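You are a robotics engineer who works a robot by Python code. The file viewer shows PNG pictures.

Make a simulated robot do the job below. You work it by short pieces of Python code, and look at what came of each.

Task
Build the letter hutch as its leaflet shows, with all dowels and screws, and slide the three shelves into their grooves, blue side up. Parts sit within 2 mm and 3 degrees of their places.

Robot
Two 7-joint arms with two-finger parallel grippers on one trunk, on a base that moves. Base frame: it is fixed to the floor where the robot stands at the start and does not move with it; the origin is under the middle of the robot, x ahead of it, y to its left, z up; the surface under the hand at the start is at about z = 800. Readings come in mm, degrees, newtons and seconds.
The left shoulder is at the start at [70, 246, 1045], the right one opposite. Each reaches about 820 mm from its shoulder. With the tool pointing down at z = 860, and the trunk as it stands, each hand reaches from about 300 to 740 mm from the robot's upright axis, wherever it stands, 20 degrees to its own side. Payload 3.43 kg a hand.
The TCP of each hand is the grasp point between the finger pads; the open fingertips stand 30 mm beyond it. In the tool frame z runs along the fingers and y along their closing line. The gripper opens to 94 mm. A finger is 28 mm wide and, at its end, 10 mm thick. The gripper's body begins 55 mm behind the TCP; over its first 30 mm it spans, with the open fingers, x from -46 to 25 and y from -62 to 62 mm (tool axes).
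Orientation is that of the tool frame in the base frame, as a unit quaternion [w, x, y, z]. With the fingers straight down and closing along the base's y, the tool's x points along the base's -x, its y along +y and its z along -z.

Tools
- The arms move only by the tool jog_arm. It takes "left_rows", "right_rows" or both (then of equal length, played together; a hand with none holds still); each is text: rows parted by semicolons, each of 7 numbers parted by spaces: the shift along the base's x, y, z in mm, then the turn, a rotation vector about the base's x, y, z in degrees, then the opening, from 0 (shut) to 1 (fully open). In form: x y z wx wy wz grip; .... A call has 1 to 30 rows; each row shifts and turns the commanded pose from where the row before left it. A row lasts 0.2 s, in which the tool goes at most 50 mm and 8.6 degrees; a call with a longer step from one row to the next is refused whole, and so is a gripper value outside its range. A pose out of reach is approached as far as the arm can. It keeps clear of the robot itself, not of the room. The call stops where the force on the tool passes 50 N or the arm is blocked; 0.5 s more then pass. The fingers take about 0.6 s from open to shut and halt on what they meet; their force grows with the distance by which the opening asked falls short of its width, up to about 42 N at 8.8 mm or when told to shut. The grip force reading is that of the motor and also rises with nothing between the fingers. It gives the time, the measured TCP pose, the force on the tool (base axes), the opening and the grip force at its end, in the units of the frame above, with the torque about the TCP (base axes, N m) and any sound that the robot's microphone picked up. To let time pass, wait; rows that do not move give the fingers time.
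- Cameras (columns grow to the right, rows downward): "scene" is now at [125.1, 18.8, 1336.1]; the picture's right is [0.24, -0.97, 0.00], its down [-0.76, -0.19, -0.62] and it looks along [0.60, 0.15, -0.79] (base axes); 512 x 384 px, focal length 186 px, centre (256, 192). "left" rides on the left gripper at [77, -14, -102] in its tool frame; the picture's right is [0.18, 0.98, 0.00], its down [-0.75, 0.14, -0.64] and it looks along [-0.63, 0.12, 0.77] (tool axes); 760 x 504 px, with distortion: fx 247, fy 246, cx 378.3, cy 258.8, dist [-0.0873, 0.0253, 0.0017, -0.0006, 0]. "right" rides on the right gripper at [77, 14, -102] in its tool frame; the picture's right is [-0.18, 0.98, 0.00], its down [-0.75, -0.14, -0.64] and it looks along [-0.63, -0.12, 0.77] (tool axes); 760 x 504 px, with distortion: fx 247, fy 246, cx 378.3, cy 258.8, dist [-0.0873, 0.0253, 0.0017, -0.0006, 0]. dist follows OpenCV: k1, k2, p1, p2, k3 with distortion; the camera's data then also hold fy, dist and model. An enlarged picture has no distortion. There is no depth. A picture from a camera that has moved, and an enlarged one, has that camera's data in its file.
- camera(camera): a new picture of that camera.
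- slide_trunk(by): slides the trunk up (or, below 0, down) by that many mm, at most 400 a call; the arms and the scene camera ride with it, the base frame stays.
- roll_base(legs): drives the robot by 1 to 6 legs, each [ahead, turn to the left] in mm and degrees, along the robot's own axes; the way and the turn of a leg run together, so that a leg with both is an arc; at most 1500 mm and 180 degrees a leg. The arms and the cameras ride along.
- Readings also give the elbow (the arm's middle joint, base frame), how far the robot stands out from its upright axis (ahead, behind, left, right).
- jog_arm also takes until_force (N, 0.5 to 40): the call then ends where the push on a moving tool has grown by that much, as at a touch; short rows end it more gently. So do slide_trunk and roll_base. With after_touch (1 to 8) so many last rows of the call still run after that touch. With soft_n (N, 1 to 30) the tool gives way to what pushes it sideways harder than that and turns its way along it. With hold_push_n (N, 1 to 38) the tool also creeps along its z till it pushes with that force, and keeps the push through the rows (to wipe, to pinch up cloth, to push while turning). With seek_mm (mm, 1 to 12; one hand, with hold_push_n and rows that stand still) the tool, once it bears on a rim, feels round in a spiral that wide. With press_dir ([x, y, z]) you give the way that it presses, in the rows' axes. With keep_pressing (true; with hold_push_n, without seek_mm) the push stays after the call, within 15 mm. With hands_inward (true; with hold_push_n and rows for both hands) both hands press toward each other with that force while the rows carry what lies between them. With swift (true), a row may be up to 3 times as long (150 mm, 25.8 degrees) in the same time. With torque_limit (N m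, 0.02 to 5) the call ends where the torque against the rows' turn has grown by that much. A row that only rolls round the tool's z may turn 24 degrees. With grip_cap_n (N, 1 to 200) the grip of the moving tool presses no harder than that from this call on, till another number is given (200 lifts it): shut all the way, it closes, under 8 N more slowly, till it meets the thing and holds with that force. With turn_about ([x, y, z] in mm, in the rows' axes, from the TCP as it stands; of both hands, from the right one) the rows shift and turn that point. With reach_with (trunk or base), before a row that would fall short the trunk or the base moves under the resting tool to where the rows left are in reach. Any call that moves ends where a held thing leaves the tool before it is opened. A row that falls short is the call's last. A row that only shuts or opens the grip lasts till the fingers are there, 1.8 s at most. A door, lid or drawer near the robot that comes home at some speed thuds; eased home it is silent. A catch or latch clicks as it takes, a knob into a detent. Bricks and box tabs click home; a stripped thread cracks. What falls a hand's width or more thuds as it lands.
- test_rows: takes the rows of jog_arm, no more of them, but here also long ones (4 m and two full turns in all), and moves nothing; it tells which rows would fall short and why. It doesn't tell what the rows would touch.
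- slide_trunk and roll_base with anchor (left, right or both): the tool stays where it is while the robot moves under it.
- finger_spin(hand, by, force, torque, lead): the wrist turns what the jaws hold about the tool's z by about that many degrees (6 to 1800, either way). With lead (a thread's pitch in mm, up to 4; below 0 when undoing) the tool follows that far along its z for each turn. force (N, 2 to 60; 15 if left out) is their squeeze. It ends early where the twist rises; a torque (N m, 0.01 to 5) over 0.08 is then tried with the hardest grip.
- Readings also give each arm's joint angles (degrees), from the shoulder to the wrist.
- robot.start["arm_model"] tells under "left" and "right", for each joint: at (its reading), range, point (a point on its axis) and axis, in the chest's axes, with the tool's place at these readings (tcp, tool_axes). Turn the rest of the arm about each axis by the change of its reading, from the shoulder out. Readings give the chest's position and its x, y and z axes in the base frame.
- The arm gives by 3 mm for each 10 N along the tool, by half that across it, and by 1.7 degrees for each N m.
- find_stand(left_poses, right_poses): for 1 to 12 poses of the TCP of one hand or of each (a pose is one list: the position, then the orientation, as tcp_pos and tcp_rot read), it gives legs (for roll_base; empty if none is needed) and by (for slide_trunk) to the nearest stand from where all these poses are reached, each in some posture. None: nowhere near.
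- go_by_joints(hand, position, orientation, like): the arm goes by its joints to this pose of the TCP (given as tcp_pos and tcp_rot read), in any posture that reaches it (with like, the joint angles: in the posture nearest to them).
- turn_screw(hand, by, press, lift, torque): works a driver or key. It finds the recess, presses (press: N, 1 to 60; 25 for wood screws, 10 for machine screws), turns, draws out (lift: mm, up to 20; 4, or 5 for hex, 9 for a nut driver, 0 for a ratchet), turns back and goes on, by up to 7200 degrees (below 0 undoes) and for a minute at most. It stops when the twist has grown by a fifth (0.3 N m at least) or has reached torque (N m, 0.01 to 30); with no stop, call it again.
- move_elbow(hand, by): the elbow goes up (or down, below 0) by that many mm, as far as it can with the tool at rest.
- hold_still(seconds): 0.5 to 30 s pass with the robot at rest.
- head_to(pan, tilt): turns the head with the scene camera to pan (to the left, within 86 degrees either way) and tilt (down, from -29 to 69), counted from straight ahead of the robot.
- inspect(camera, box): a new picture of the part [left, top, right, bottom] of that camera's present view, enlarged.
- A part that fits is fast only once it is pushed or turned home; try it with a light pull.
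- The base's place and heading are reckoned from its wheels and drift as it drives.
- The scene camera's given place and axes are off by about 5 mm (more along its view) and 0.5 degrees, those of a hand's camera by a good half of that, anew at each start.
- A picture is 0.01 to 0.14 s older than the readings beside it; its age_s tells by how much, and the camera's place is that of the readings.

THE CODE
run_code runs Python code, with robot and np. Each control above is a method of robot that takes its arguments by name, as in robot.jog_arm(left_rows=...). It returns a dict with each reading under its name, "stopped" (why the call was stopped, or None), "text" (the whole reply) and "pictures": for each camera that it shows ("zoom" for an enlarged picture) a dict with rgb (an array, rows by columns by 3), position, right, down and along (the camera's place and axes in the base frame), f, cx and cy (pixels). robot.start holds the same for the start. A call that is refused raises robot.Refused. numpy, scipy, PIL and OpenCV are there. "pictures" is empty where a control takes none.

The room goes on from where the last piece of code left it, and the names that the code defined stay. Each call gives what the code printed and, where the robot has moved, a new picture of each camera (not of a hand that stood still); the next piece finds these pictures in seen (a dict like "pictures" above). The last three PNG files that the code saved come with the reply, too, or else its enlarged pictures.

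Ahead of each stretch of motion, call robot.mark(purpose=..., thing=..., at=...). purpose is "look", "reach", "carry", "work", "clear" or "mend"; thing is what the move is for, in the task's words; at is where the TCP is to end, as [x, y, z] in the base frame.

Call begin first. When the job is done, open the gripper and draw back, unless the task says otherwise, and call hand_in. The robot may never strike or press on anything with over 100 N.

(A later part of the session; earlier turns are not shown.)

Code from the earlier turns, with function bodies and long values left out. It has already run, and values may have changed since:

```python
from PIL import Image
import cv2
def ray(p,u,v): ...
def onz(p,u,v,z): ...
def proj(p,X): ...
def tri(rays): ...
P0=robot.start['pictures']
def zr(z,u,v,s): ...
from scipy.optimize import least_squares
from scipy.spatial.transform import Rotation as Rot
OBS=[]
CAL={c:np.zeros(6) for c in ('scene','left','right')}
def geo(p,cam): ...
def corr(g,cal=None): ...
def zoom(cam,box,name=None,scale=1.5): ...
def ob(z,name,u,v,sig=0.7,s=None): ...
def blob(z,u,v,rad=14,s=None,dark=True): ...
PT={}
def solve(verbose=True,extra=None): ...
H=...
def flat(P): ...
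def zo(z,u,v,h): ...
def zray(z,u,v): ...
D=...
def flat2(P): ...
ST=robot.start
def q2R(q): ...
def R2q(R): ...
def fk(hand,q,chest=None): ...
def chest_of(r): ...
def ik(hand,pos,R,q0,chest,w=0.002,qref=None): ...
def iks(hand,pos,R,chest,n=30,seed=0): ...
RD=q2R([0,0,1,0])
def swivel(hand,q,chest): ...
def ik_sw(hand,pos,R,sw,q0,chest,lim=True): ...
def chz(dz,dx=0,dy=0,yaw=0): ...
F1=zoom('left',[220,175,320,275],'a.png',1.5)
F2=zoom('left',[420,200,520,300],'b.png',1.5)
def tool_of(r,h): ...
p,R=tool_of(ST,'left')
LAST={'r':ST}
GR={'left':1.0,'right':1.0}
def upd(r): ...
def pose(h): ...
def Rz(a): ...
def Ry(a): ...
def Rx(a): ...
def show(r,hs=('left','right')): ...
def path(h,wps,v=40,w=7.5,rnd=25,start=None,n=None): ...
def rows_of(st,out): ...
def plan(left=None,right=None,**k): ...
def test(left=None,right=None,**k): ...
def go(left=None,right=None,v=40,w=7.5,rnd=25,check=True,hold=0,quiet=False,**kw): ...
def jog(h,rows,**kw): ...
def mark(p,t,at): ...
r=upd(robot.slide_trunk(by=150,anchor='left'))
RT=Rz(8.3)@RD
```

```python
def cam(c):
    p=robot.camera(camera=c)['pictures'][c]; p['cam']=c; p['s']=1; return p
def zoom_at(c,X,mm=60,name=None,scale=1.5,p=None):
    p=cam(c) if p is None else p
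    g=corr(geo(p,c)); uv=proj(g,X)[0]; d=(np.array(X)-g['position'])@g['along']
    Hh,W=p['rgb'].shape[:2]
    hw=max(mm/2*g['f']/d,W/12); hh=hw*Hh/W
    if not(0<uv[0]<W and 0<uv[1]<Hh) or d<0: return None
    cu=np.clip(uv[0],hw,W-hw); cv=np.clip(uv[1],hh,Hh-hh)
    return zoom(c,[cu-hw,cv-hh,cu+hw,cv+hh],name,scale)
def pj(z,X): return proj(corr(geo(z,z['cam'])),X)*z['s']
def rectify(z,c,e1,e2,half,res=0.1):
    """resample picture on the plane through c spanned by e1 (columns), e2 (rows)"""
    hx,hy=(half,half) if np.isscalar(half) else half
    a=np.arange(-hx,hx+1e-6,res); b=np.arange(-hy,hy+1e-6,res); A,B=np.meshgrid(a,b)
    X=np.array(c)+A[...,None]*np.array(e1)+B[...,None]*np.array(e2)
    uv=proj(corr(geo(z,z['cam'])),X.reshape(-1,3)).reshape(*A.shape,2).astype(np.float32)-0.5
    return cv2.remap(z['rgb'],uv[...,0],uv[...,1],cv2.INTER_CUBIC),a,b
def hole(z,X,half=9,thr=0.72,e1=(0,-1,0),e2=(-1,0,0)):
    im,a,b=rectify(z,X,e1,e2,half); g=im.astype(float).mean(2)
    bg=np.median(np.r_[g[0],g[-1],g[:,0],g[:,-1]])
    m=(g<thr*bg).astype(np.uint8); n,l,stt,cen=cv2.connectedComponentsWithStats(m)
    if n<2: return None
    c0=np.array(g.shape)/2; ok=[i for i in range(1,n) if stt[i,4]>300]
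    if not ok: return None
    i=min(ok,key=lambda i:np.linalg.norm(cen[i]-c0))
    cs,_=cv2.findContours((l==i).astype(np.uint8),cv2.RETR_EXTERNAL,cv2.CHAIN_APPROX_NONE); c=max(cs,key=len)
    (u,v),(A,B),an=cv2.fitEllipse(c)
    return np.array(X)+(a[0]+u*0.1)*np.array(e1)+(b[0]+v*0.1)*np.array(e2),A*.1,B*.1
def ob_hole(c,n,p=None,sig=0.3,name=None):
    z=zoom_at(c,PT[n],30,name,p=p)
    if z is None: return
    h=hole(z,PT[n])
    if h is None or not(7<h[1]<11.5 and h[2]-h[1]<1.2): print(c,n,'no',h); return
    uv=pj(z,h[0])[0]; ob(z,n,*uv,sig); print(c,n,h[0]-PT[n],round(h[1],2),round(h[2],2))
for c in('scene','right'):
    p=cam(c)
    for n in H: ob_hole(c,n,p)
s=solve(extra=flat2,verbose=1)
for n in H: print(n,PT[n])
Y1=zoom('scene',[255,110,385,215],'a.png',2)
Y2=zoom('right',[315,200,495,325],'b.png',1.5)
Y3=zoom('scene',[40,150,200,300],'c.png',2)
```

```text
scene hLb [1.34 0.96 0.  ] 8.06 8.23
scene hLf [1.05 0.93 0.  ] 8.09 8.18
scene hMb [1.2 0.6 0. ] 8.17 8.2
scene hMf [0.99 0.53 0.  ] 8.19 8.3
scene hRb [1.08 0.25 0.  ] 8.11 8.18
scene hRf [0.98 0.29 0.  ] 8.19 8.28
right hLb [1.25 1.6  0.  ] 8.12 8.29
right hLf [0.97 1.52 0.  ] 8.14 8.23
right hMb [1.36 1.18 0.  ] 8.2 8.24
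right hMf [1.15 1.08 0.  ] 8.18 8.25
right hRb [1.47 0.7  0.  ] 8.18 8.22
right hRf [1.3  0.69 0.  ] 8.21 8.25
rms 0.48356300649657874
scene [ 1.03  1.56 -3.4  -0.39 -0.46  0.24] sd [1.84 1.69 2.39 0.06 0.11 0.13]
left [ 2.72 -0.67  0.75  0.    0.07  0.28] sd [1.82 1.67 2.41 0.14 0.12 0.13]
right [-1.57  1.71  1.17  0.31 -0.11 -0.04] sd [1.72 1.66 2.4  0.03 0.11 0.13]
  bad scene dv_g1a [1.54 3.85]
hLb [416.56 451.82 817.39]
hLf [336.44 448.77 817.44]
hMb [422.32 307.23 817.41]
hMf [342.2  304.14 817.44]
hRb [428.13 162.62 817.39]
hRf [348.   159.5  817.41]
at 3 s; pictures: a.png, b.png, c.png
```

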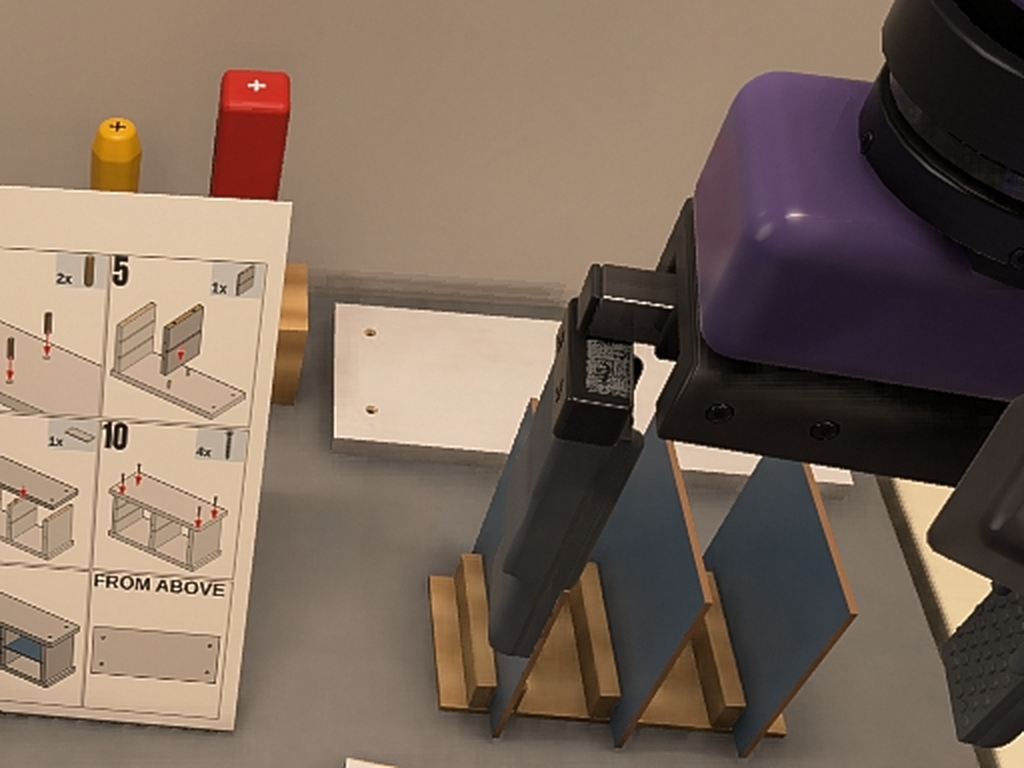

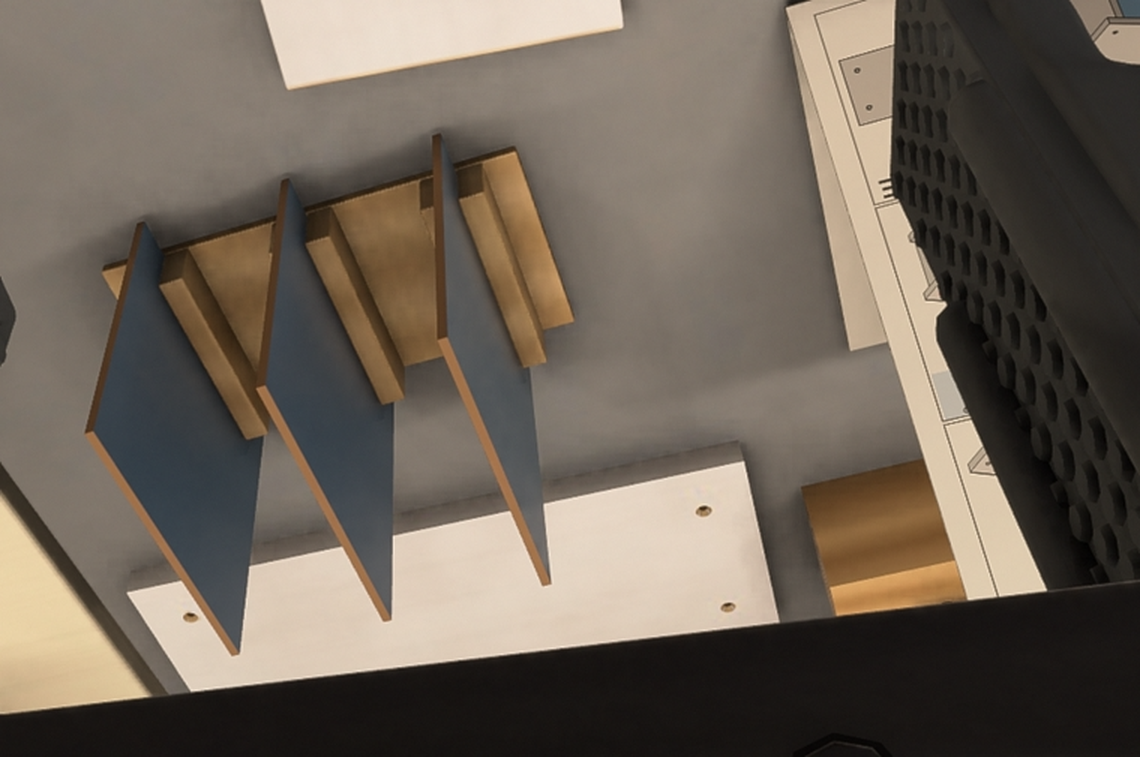

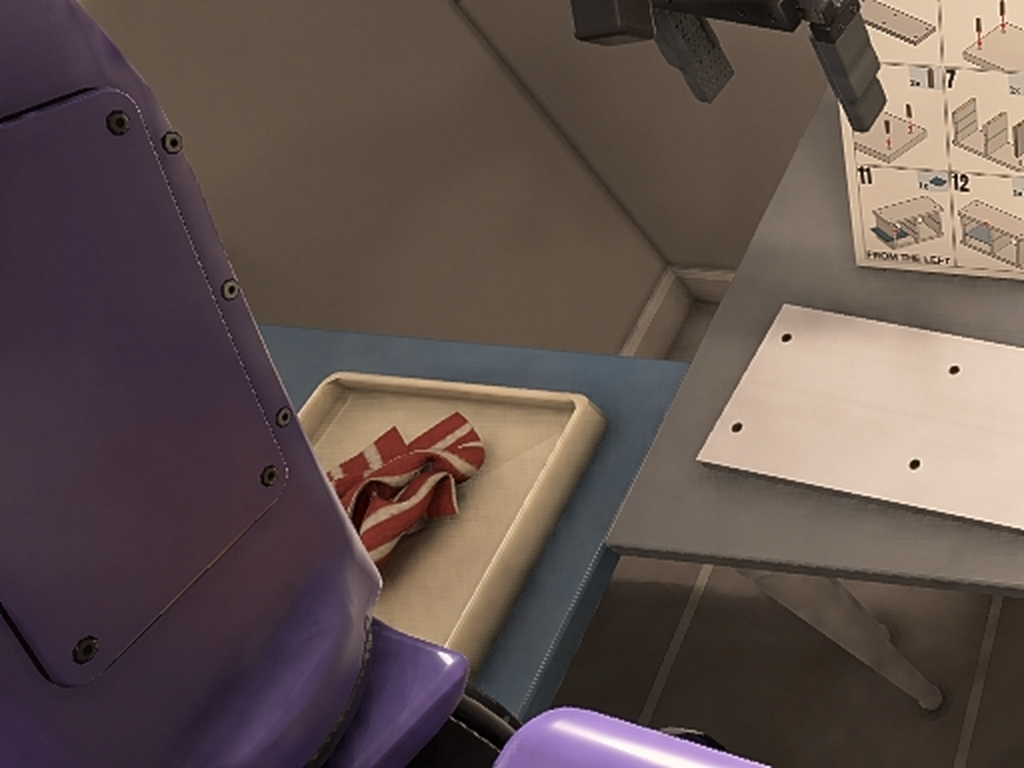

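```python
for n in D: print(n,PT[n])
d=PT['d2L']
mark('reach','dowel',[d[0],d[1],d[2]+18])
r=go(left=[([d[0]+5,d[1]+40,950],RT,0.3),([d[0],d[1],d[2]+48],RT,0.19)])
```

```text
d3L [451.04  88.12 846.12]
d3M [455.41  58.35 846.06]
d3R [460.05  28.59 846.09]
d2L [421.85  83.9  846.11]
d2M [425.89  54.01 846.17]
d2R [430.05  24.18 846.23]
d1M [396.    49.66 846.19]
d0M [366.96  45.61 846.11]
s1L [392.02  78.52 841.46]
s1R [400.61  18.97 841.47]
s0L [362.17  74.32 841.46]
s0R [370.78  14.78 841.45]
kBL [464.28 105.11 832.32]
kBR [477.45  16.15 832.31]
kFL [345.59  87.91 832.33]
kFR [358.42  -1.2  832.32]
t 5.8 stopped: None
  left [421.4  83.3 892.5] z [-0.002, -0.002, -1.0] y [-0.146, 0.989, -0.002] F [-0.2, 1.0, -0.4] T [0.0, 0.01, -0.02] open 17.7 gf 0.2 q [137, -16, 19, 111, 4, -27, 42] elb [278, 156, 1377]
  chest [0.4, 0.0, 1196.0] base [-0.3, 0.1, -0.0] {"left joints allow a turn about the tool's z of": [280.0, 0.0]}
at 6 s; pictures: scene, left
```

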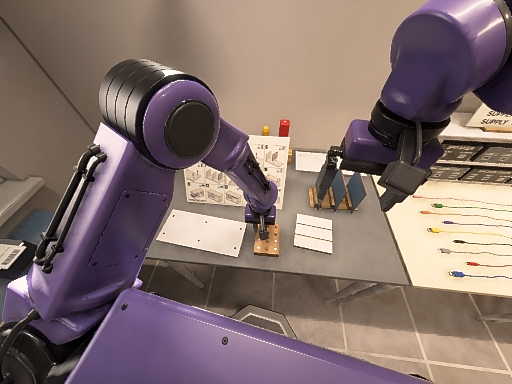

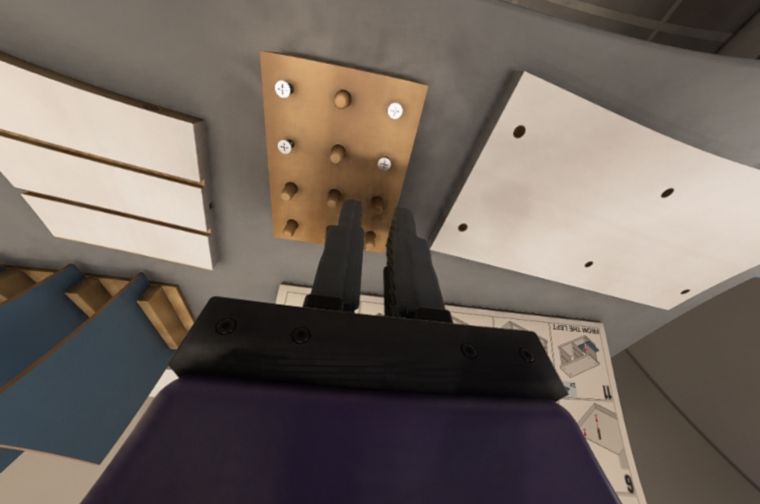

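```python
p=cam('left')
for n in H: ob_hole('left',n,p)
W1=zoom('left',[255,45,445,265],'a.png',1.5)
W2=zoom('left',[315,180,442,264],'b.png',1.5)
for n in D: print(n,pj(W1,PT[n])[0])
```

```text
left hLb [1.3  4.67 0.  ] 8.17 8.37
left hMb [1.29 3.85 0.  ] 8.24 8.33
left hMf [0.95 4.04 0.  ] 8.32 8.38
left hRb [1.28 3.18 0.  ] 8.32 8.33
left hRf [0.94 3.22 0.  ] 8.33 8.36
d3L [629.78 686.18]
d3M [498.83 666.56]
d3R [362.48 647.35]
d2L [651.68 573.22]
d2M [505.71 547.59]
d2R [352.87 521.26]
d1M [514.84 394.57]
d0M [527.69 200.89]
s1L [674.17 417.75]
s1R [344.45 354.16]
s0L [709.73 232.34]
s0R [331.08 148.23]
kBL [679.26 711.03]
kBR [320.96 659.07]
kFL [820.82 142.92]
kFR [246.29   4.49]
at 6 s; pictures: a.png, b.png
```

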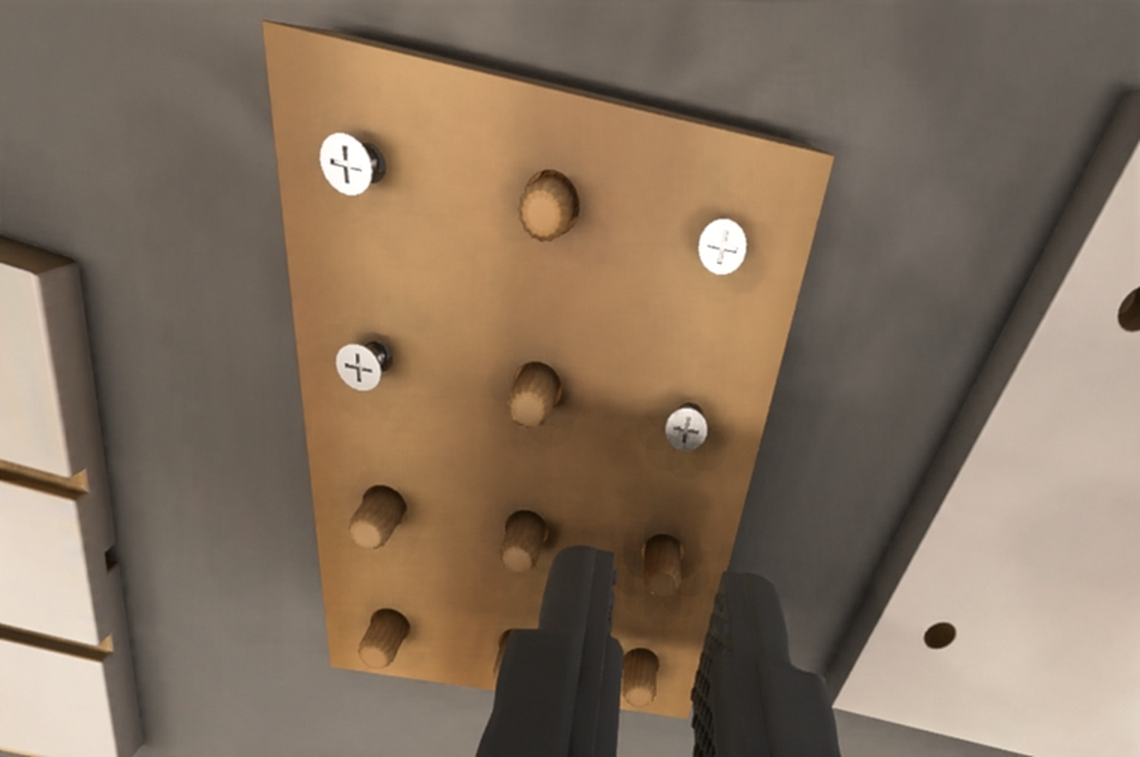

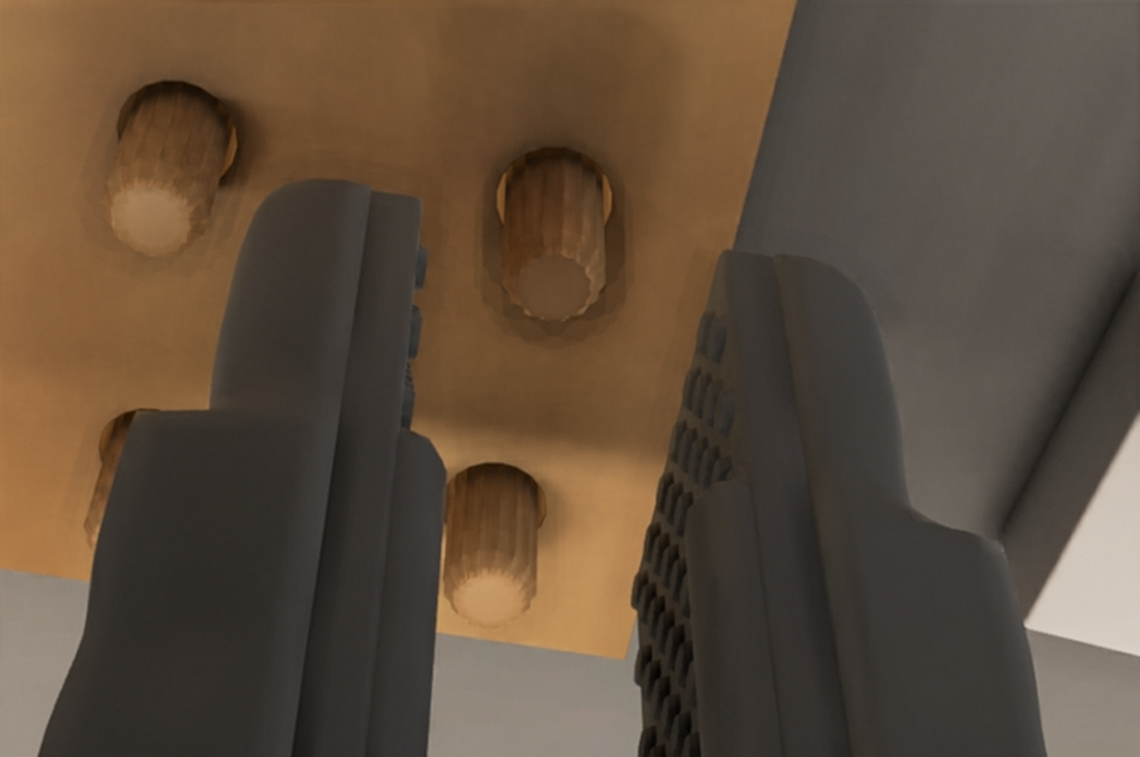

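```python
FOB=[]
def fob(z,u,v,sx,sy,r):
    h=z['cam']; FOB.append((geo(z,h),u/z['s'],v/z['s'],sx,sy,r[h+'_opening'],tool_of(r,h)))
fob(F1,757,133,1,-1,ST);fob(F1,770,432,-1,-1,ST);fob(F2,470,143,1,1,ST);fob(F2,353,400,-1,1,ST)
fob(W2,420,197,1,-1,LAST['r']);fob(W2,724,251,1,1,LAST['r']);fob(W2,633,598,-1,1,LAST['r']); FOB.pop()
for n,u,v in [('d0M',546,213),('d1M',530,409),('d2R',369,534),('d2M',519,557),('d2L',663,582),('d3R',376,655),('d3L',638,694),('s0R',346,163),('s0L',722,247),('s1R',359,367),('s1L',686,429),('kFR',263,21),('kFL',834,156),('kBR',331,666)]: ob(W1,n,u,v,0.8)
FP=np.array([2,14,30.])
PE={}
def pkey(g): return (g['cam'],tuple(np.round(g['position'],1)),tuple(np.round(g['along'],3)))
def solve(verbose=True,extra=None,pe=(0.4,0.06)):
    global FP
    names=sorted({o[3] for o in OBS})
    names=[n for n in names if len({pkey(o[0]) for o in OBS if o[3]==n})>=2]
    obs=[o for o in OBS if o[3] in names]
    keys=sorted({pkey(o[0]) for o in obs})
    x0=[CAL[c] for c in('scene','left','right')]+[FP]
    for n in names: x0.append(tri([ray(corr(o[0]),o[1],o[2]) for o in obs if o[3]==n])[0])
    idx={n:21+3*i for i,n in enumerate(names)}; k0=21+3*len(names); kid={k:k0+6*i for i,k in enumerate(keys)}
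    x0=np.concatenate(x0+[np.zeros(6*len(keys))])
    ci=dict(scene=0,left=6,right=12)
    sg=np.array([4,4,7,.4,.4,.4]+[2.2,2.2,3.5,.25,.25,.25]*2); sp=np.tile([pe[0]]*3+[pe[1]]*3,len(keys))
    groups={}
    for o in obs: groups.setdefault(pkey(o[0]),[]).append(o)
    pre={}
    for k,os_ in groups.items():
        g=os_[0][0]; R=np.stack([g['right'],g['down'],g['along']],1); U,_,Vt=np.linalg.svd(R); R=U@Vt
        xy=np.array([[(o[1]-o[0]['cx'])/o[0]['f'],(o[2]-o[0]['cy'])/o[0].get('fy',o[0]['f'])] for o in os_])
        sig=np.array([np.hypot(o[4]/o[0]['f'],0.1/np.linalg.norm(x0[idx[o[3]]:idx[o[3]]+3]-g['position'])) for o in os_])
        pre[k]=(g['position'],R,xy,sig,np.array([idx[o[3]] for o in os_])[:,None]+np.arange(3))
    def res(x):
        r=[]
        for k,(p,R,xy,sig,ii) in pre.items():
            cal=x[ci[k[0]]:ci[k[0]]+6]+x[kid[k]:kid[k]+6]
            c=(x[ii]-p-R@cal[:3])@(R@Rot.from_rotvec(np.radians(cal[3:])).as_matrix())
            r.append(((c[:,:2]/c[:,2:]-xy)/sig[:,None]).ravel())
        r+=[x[:18]/sg,(x[18:21]-[2,14,30])/[1,.7,.7],x[k0:]/sp]
        for g,u,v,sx,sy,op,(p,R) in FOB:
            X=p+R@np.array([sx*x[19],sy*(op/2+x[18]),x[20]])
            r.append((proj(corr(g,x[ci[g['cam']]:ci[g['cam']]+6]),X)[0]-[u,v])/(0.25*g['f']/150))
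        if extra: r.append(np.array(extra({n:x[i:i+3] for n,i in idx.items()})))
        return np.concatenate(r)
    s=least_squares(res,x0,loss='soft_l1',f_scale=2,max_nfev=30)
    for c in ci: CAL[c]=s.x[ci[c]:ci[c]+6].copy()
    FP=s.x[18:21].copy()
    for n in names: PT[n]=s.x[idx[n]:idx[n]+3].copy()
    for k in keys: PE[k]=s.x[kid[k]:kid[k]+6].copy()
    sd=np.sqrt(np.diag(np.linalg.inv(s.jac.T@s.jac)))
    if verbose:
        print('rms',np.sqrt(np.mean(s.fun**2)),'FP',FP)
        for c in ci: print(c,CAL[c],'sd',sd[ci[c]:ci[c]+6])
        for k in keys: print('  pe',k[0],np.array(k[1]),PE[k])
        k=0
        for os_ in groups.values():
            for o in os_:
                if np.abs(s.fun[k:k+2]).max()>3: print('  bad',o[0]['cam'],o[3],s.fun[k:k+2])
                k+=2
        k+=21+6*len(keys); print('  fingers',s.fun[k:k+2*len(FOB)])
    return s
s=solve(extra=flat2)
for n in list(H)+list(D): print(n,PT[n])
```

```text
rms 0.694700805831777 FP [ 1.57 13.48 30.01]
scene [-0.03  2.33 -2.09 -0.3  -0.42  0.15] sd [1.19 1.38 1.66 0.12 0.11 0.09]
left [ 2.05 -2.6   0.6  -0.18  0.1   0.18] sd [0.28 0.51 1.38 0.09 0.09 0.09]
right [-0.82 -0.19  1.3   0.07 -0.07 -0.06] sd [0.9  0.98 1.54 0.09 0.09 0.09]
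  pe left [347.5  58.9 994.8] [-0.96 -0.23 -0.07  0.01 -0.08 -0.01]
  pe left [ 378.9  353.5 1200.1] [ 0.39  0.15  0.1  -0.02  0.03  0.03]
  pe right [ 268.1  -79.6 1199.4] [-0.07  0.2   0.09 -0.02  0.01 -0.  ]
  pe right [ 269.1  -79.3 1350. ] [ 0.05 -0.23 -0.06  0.03 -0.02  0.  ]
  pe scene [ 125.1   18.8 1336.1] [0.03 0.02 0.01 0.   0.   0.02]
  pe scene [ 125.1   18.9 1486.5] [-0.04  0.02  0.   -0.01 -0.01 -0.02]
  bad scene dv_g1a [1.44 3.82]
  fingers [ 1.43  2.85  0.96  0.05  0.92  2.22  1.63  0.59 -5.38 -4.69 -2.49 -4.88]
hLb [416.43 451.41 817.41]
hLf [336.47 448.12 817.43]
hMb [422.32 307.25 817.42]
hMf [342.39 303.98 817.42]
hRb [428.3  163.01 817.39]
hRf [348.27 159.73 817.41]
d3L [451.27  88.56 846.02]
d3M [455.62  59.04 845.98]
d3R [460.14  29.51 845.99]
d2L [422.02  84.5  845.99]
d2M [426.1   54.77 846.05]
d2R [430.44  25.18 846.17]
d1M [396.44  50.47 846.11]
d0M [366.95  46.36 846.  ]
s1L [392.33  79.07 841.28]
s1R [401.04  19.67 841.27]
s0L [362.58  74.75 841.28]
s0R [371.13  15.26 841.32]
kBL [464.45 105.7  832.29]
kBR [477.72  16.78 832.28]
kFL [345.84  88.27 832.3 ]
kFR [358.85  -0.6  832.3 ]
at 6 s; pictures: none, as the robot has not moved
```

```python
r=robot.camera(camera='left'); print(r.keys()); print(r['text'])
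def mount(pic,r,h):
    p,R=tool_of(r,h); return R.T@(pic['position']-p), R.T@np.stack([pic['right'],pic['down'],pic['along']],1)
np.set_printoptions(precision=4)
print(mount(P0['left'],ST,'left')); print(mount(P0['right'],ST,'right'))
print(mount(r['pictures']['left'],LAST['r'],'left')); print(mount(LAST['r']['pictures']['left'],LAST['r'],'left') if LAST['r']['pictures'] else None)
print(mount(seen['left'],LAST['r'],'left'))
np.set_printoptions(precision=2)
```

```text
dict_keys(['stopped', 'text', 'taken', 'pictures'])
taken
(array([  78.2,  -15. , -100.8]), array([[ 0.1835, -0.7528, -0.6322],
       [ 0.983 ,  0.1415,  0.1167],
       [ 0.0015, -0.6429,  0.766 ]]))
(array([  78.2269,   13.7434, -100.4566]), array([[-0.1839, -0.7546, -0.6299],
       [ 0.983 , -0.1412, -0.1178],
       [-0.0001, -0.6408,  0.7678]]))
(array([  76.8848,  -13.5646, -102.1107]), array([[ 0.1845, -0.7539, -0.6305],
       [ 0.9829,  0.1426,  0.117 ],
       [ 0.0018, -0.6412,  0.7673]]))
None
(array([  76.8848,  -13.5646, -102.1107]), array([[ 0.1845, -0.7539, -0.6305],
       [ 0.9829,  0.1426,  0.117 ],
       [ 0.0018, -0.6412,  0.7673]]))
at 6 s; pictures: none, as the robot has not moved
```

```python
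def Mnom(h):
    s=-1 if h=='left' else 1; a=np.radians(10.6); t=np.radians(40)
    rad=np.array([np.cos(a),s*np.sin(a),0]); right=np.array([-s*np.sin(a),np.cos(a),0]); ez=np.array([0,0,1.])
    along=-rad*np.sin(t)+ez*np.cos(t); down=np.cross(along,right)
    return rad*78.6+ez*-101.6, np.stack([right,down,along],1)
print(Mnom('left'),Mnom('right'))
def tool_from(g,h):
    m,M=Mnom(h); R=np.stack([g['right'],g['down'],g['along']],1); U,_,Vt=np.linalg.svd(R); R=U@Vt@M.T
    return np.array(g['position'])-R@m,R
def pose(h): return tool_from(cam(h),h)
FOB=[(g,u,v,sx,sy,op,tool_from(g,g['cam'])) for g,u,v,sx,sy,op,_ in FOB]
def fob(z,u,v,sx,sy,op):
    h=z['cam']; FOB.append((geo(z,h),u/z['s'],v/z['s'],sx,sy,op,tool_from(z,h)))
s=solve(extra=flat2)
for n in list(H)+['d2L','d3L','kBL']: print(n,PT[n])
print(pose('left'))
F3=zoom('right',[240,200,340,300],'a.png',1.5)
F4=zoom('right',[430,175,530,275],'b.png',1.5)
```

```text
(array([  77.26,  -14.46, -101.6 ]), array([[ 0.18, -0.75, -0.63],
       [ 0.98,  0.14,  0.12],
       [ 0.  , -0.64,  0.77]])) (array([  77.26,   14.46, -101.6 ]), array([[-0.18, -0.75, -0.63],
       [ 0.98, -0.14, -0.12],
       [ 0.  , -0.64,  0.77]]))
rms 0.46492018503189253 FP [ 1.27 13.71 29.59]
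scene [-0.02  3.11 -0.33 -0.29 -0.46  0.13] sd [1.11 1.38 1.28 0.12 0.11 0.09]
left [ 1.77 -3.32  1.   -0.16  0.1   0.17] sd [0.24 0.51 0.91 0.09 0.08 0.08]
right [-0.13 -1.27  2.26  0.06 -0.04 -0.07] sd [0.72 0.94 1.18 0.09 0.09 0.09]
  pe left [347.5  58.9 994.8] [-0.25  0.09 -0.22 -0.01 -0.04 -0.01]
  pe left [ 378.9  353.5 1200.1] [ 0.26 -0.05  0.17 -0.01  0.05  0.02]
  pe right [ 268.1  -79.6 1199.4] [-0.03  0.24  0.04 -0.03  0.02 -0.  ]
  pe right [ 269.1  -79.3 1350. ] [ 0.02 -0.29 -0.02  0.03 -0.03 -0.  ]
  pe scene [ 125.1   18.8 1336.1] [ 0.04 -0.03 -0.04  0.01 -0.    0.02]
  pe scene [ 125.1   18.9 1486.5] [-0.04  0.06  0.04 -0.02 -0.   -0.02]
  bad scene dv_g1a [1.47 3.78]
  fingers [ 0.25  0.22 -0.09 -0.18 -0.2  -0.23 -0.19  0.15 -0.29  0.27  0.57 -0.45]
hLb [415.68 450.63 817.61]
hLf [335.98 447.3  817.63]
hMb [421.63 306.89 817.61]
hMf [341.96 303.58 817.61]
hRb [427.64 163.1  817.6 ]
hRf [347.9  159.78 817.61]
d2L [421.41  84.85 846.14]
d3L [450.53  88.92 846.17]
kBL [463.68 106.03 832.49]
(array([421.49,  84.04, 892.85]), array([[-0.99, -0.15, -0.  ],
       [-0.15,  0.99, -0.  ],
       [ 0.  , -0.  , -1.  ]]))
at 6 s; pictures: a.png, b.png
```

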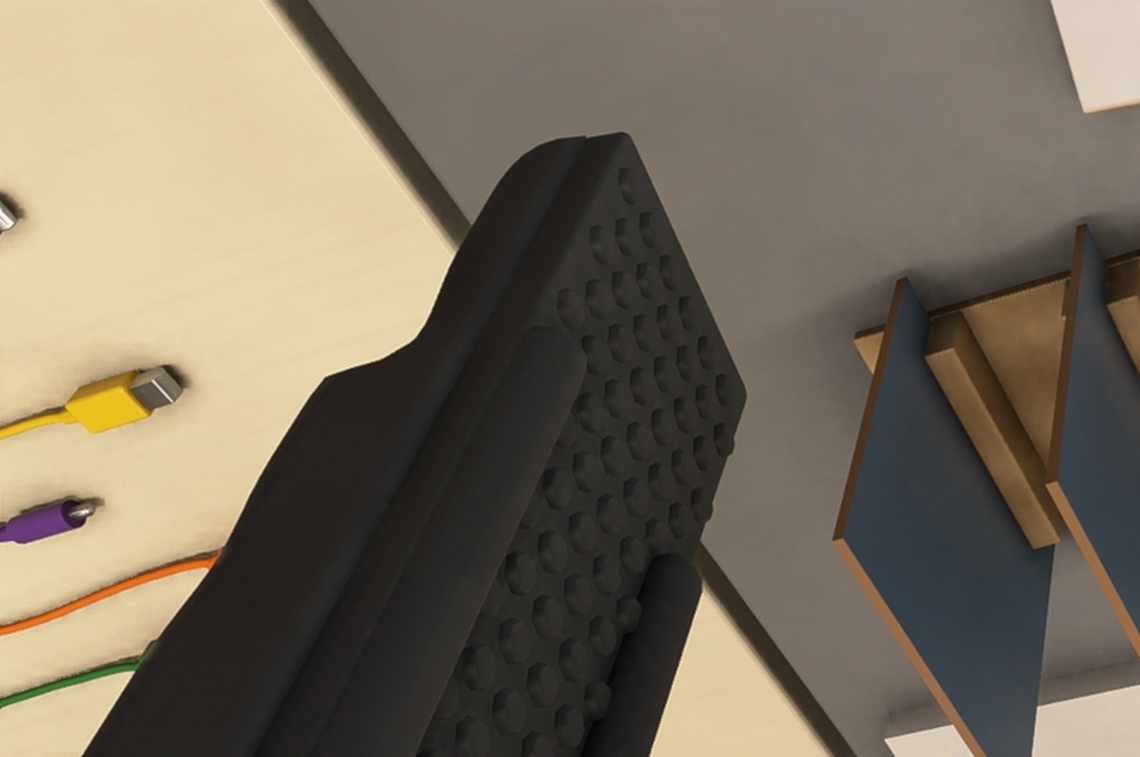

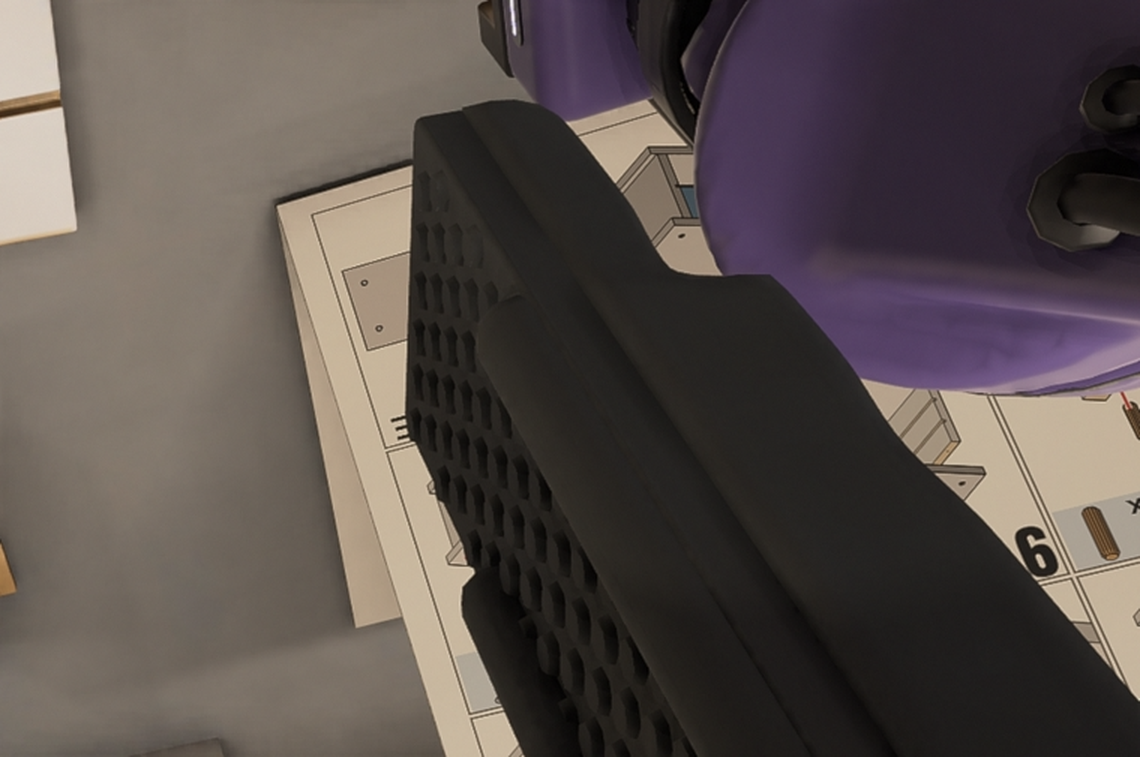

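```python
fob(F3,627,132,1,-1,94.3);fob(F3,747,396,-1,-1,94.3);fob(F4,416,118,1,1,94.3);fob(F4,405,420,-1,1,94.3)
s=solve(extra=flat2)
d=PT['d2L']; print(d,PT['kBL'])
zg=PT['kBL'][2]+2.5+30
mark('reach','dowel',[d[0],d[1],zg])
r=go(left=[([d[0],d[1],zg],RT,0.19)],v=20)
print(pose('left')[0])
r=jog('left','0 0 0 0 0 0 0')
W3=zoom('left',[315,180,442,264],'a.png',1.5)
```

```text
rms 0.4704247958277894 FP [ 1.29 13.78 29.58]
scene [-0.46  3.66 -1.26 -0.26 -0.4   0.19] sd [0.92 1.31 1.03 0.12 0.09 0.08]
left [ 1.9  -3.4   0.73 -0.19  0.05  0.22] sd [0.21 0.51 0.89 0.08 0.07 0.07]
right [-0.63 -2.07  1.17  0.01 -0.09 -0.  ] sd [0.24 0.52 0.86 0.09 0.07 0.06]
  pe left [347.5  58.9 994.8] [-0.35 -0.18 -0.36  0.01 -0.05 -0.  ]
  pe left [ 378.9  353.5 1200.1] [ 0.3   0.02  0.1  -0.01  0.05  0.03]
  pe right [ 268.1  -79.6 1199.4] [ 0.08  0.36  0.18 -0.04  0.02 -0.01]
  pe right [ 269.1  -79.3 1350. ] [ 0.09 -0.23  0.    0.03 -0.02 -0.  ]
  pe scene [ 125.1   18.8 1336.1] [ 0.03 -0.02 -0.02  0.01 -0.    0.02]
  pe scene [ 125.1   18.9 1486.5] [-0.04  0.06  0.02 -0.02 -0.01 -0.01]
  bad scene dv_g1a [1.47 3.76]
  fingers [ 0.41  0.42  0.22  0.31 -0.34 -0.53 -0.36  0.19 -0.4   0.24  0.56 -0.56 -0.37  0.06 -0.28 -0.71 -0.08  0.18  0.44  0.08]
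[421.08  84.62 846.06] [463.46 105.77 832.4 ]
t 6.8 stopped: None
  left [420.4  82.5 867.8] z [0.005, 0.008, -1.0] y [-0.148, 0.989, 0.008] F [-0.7, -0.1, 0.2] T [-0.02, -0.03, -0.01] open 17.7 gf 0.1 q [132, -17, 18, 109, -2, -24, 47] elb [291, 159, 1360]
  chest [0.4, -0.2, 1195.8] base [-0.3, 0.1, -0.0] {"left joints allow a turn about the tool's z of": [280.0, 0.0]}
[421.07  82.48 867.39]
t 7.3 stopped: None
  left [420.3  83.5 867.8] z [0.006, 0.004, -1.0] y [-0.138, 0.99, 0.004] F [-0.5, -0.3, 0.9] T [0.0, -0.01, -0.02] open 6.1 gf 42.1 q [132, -16, 18, 110, -3, -24, 46] elb [293, 156, 1357]
  chest [0.3, -0.1, 1195.8] base [-0.3, 0.1, -0.0] {'left_mean force': [0.09, -0.03, 0.13], 'right_mean force': [0.04, 0.04, -0.35], "left joints allow a turn about the tool's z of": [280.0, 0.0]}
at 7 s; pictures: scene, left, a.png
```

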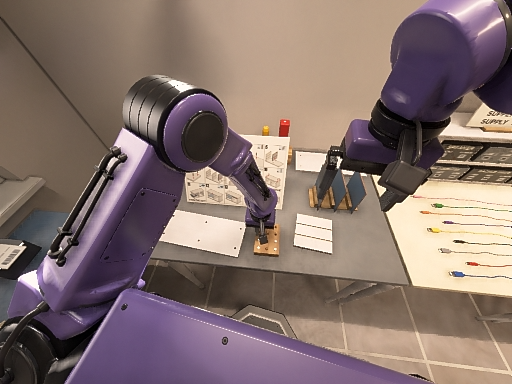

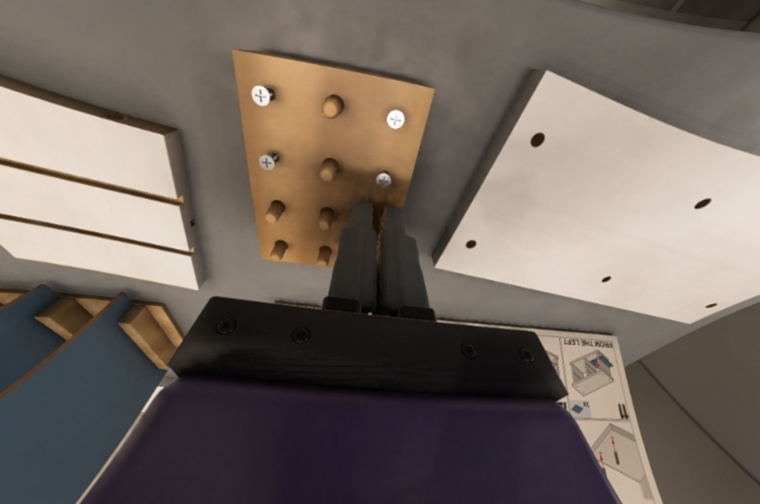

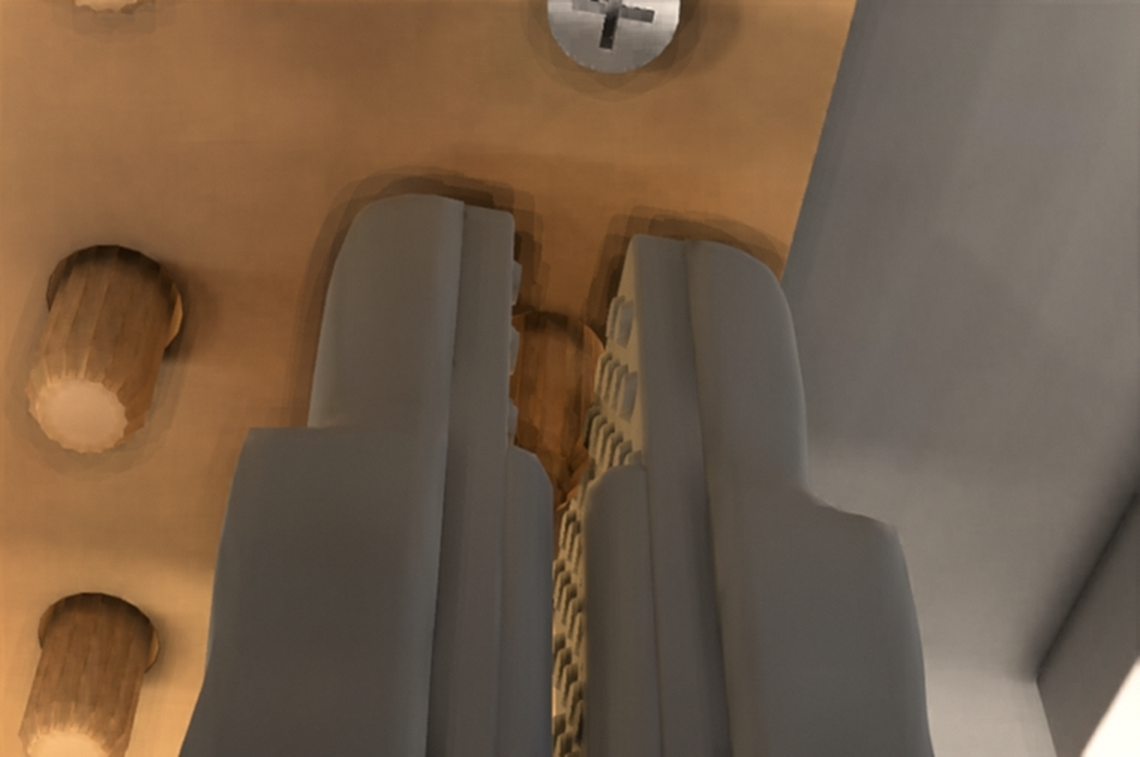

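```python
p,R=pose('left'); print(p)
h=PT['hLb']
mark('carry','dowel',[h[0],h[1],860])
r=go(left=[(p+[0,0,50],RT,0),([h[0],h[1]-30,915],RT,0),([h[0],h[1],884],RT,0)],rnd=15)
print(pose('left')[0]-[h[0],h[1],884])
W=zoom('left',[315,150,442,234],'a.png',1.5)
```

```text
[421.46  84.5  866.08]
t 10.5 stopped: None
  left [414.  450.6 884.6] z [-0.002, -0.004, -1.0] y [-0.148, 0.989, -0.004] F [-0.7, 0.0, 0.3] T [0.03, -0.02, 0.0] open 6.1 gf 42.0 q [140, 33, -17, 107, -19, -31, 6] elb [246, 410, 1358]
  chest [-0.1, -0.3, 1195.8] base [-0.3, 0.1, -0.0] {"left joints allow a turn about the tool's z of": [220.0, -220.0]}
[-1.16  1.69 -0.79]
at 10 s; pictures: scene, left, a.png
```

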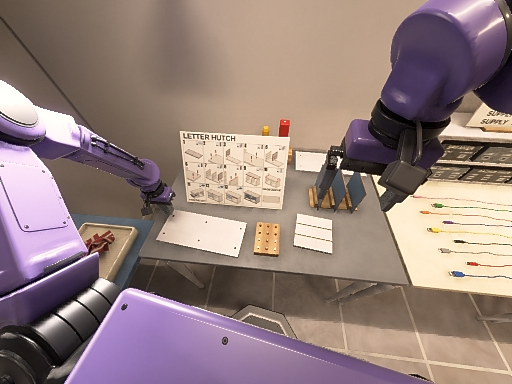

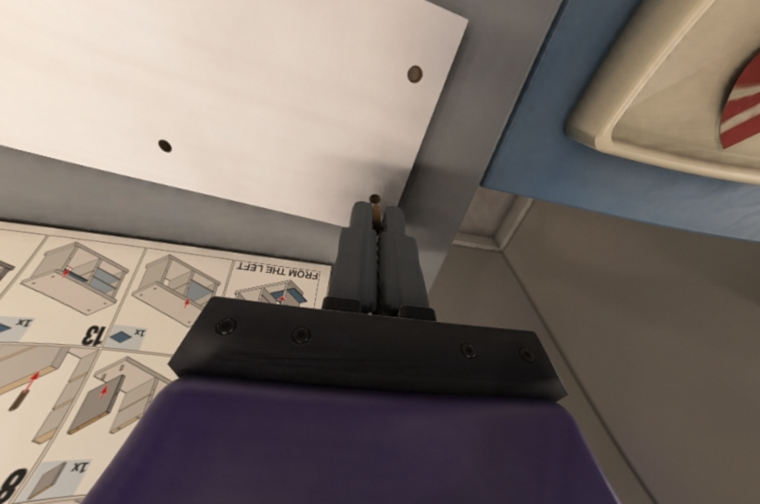

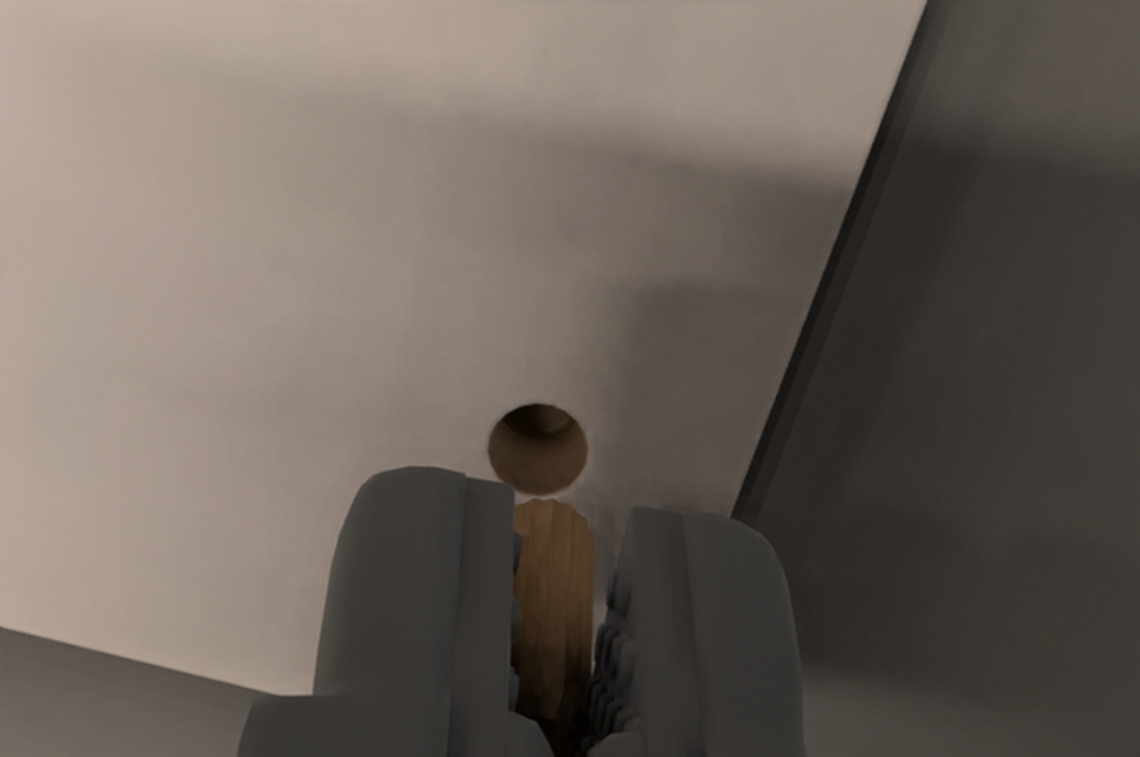

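```python
for i in range(3): print(pose('left')[0]-[h[0],h[1],884])
p=cam('left')
for n in ('hLb','hLf','hMb'): ob_hole('left',n,p)
s=solve(extra=flat2)
for n in H: print(n,PT[n])
def draw(z,curves,name,col=(0,255,0)):
    im=cv2.resize(z['rgb'],None,fx=z['s'],fy=z['s'],interpolation=cv2.INTER_CUBIC).copy()
    for c in curves:
        uv=pj(z,c)-0.5
        if len(uv)==1: cv2.drawMarker(im,tuple(int(round(x)) for x in uv[0]),col,cv2.MARKER_CROSS,12,1)
        else: cv2.polylines(im,[(uv*16).astype(np.int32)],False,col,1,cv2.LINE_AA,4)
    Image.fromarray(im).save(name)
def circ(c,r,R=np.eye(3)):
    t=np.linspace(0,2*np.pi,49); return np.array(c)+r*(np.cos(t)[:,None]*R[:,0]+np.sin(t)[:,None]*R[:,1])
W=zoom('left',[315,150,442,234],None,1.5)
p,R=tool_from(W,'left')
draw(W,[circ(p+R@[0,0,z],4,R) for z in (40,45,50)]+[circ(PT['hLb'],4.1)],'a.png')
```

```text
[-1.16  1.69 -0.79]
[-1.16  1.69 -0.79]
[-1.16  1.69 -0.79]
left hLb no (array([418.78, 451.28, 817.52]), 8.437789916992188, 15.368272399902345)
left hLf [0.03 1.58 0.  ] 8.22 8.27
left hMb [0.17 1.54 0.  ] 8.22 8.27
rms 0.481100451382238 FP [ 1.3  13.79 29.59]
scene [-0.48  3.66 -1.71 -0.26 -0.43  0.2 ] sd [0.89 1.31 1.01 0.12 0.09 0.07]
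left [ 1.92 -3.42  0.74 -0.2   0.04  0.24] sd [0.19 0.51 0.89 0.08 0.06 0.06]
right [-0.69 -2.03  1.1   0.02 -0.07  0.01] sd [0.23 0.52 0.86 0.08 0.07 0.06]
  pe left [340.7 427.2 985.1] [-0.54 -0.28  0.02  0.01 -0.03  0.  ]
  pe left [347.5  58.9 994.8] [-0.12 -0.2  -0.19  0.01 -0.04 -0.01]
  pe left [ 378.9  353.5 1200.1] [ 0.81  0.27 -0.03 -0.02  0.08  0.04]
  pe right [ 268.1  -79.6 1199.4] [ 0.1   0.33  0.17 -0.04  0.02 -0.01]
  pe right [ 269.1  -79.3 1350. ] [ 0.03 -0.17 -0.05  0.03 -0.01  0.  ]
  pe scene [ 125.1   18.8 1336.1] [ 0.01 -0.    0.02  0.01  0.    0.02]
  pe scene [ 125.1   18.9 1486.5] [-0.01  0.04 -0.03 -0.02 -0.01 -0.01]
  bad scene dv_g1a [1.45 3.79]
  fingers [ 0.33  0.48  0.19  0.39 -0.29 -0.58 -0.31  0.18 -0.46  0.24  0.58 -0.56 -0.28  0.09 -0.2  -0.7  -0.14  0.16  0.39  0.03]
hLb [416.03 451.76 817.11]
hLf [336.1  448.5  817.11]
hMb [421.79 307.61 817.1 ]
hMf [341.88 304.37 817.1 ]
hRb [427.59 163.41 817.07]
hRf [347.62 160.17 817.09]
at 10 s; pictures: a.png
```

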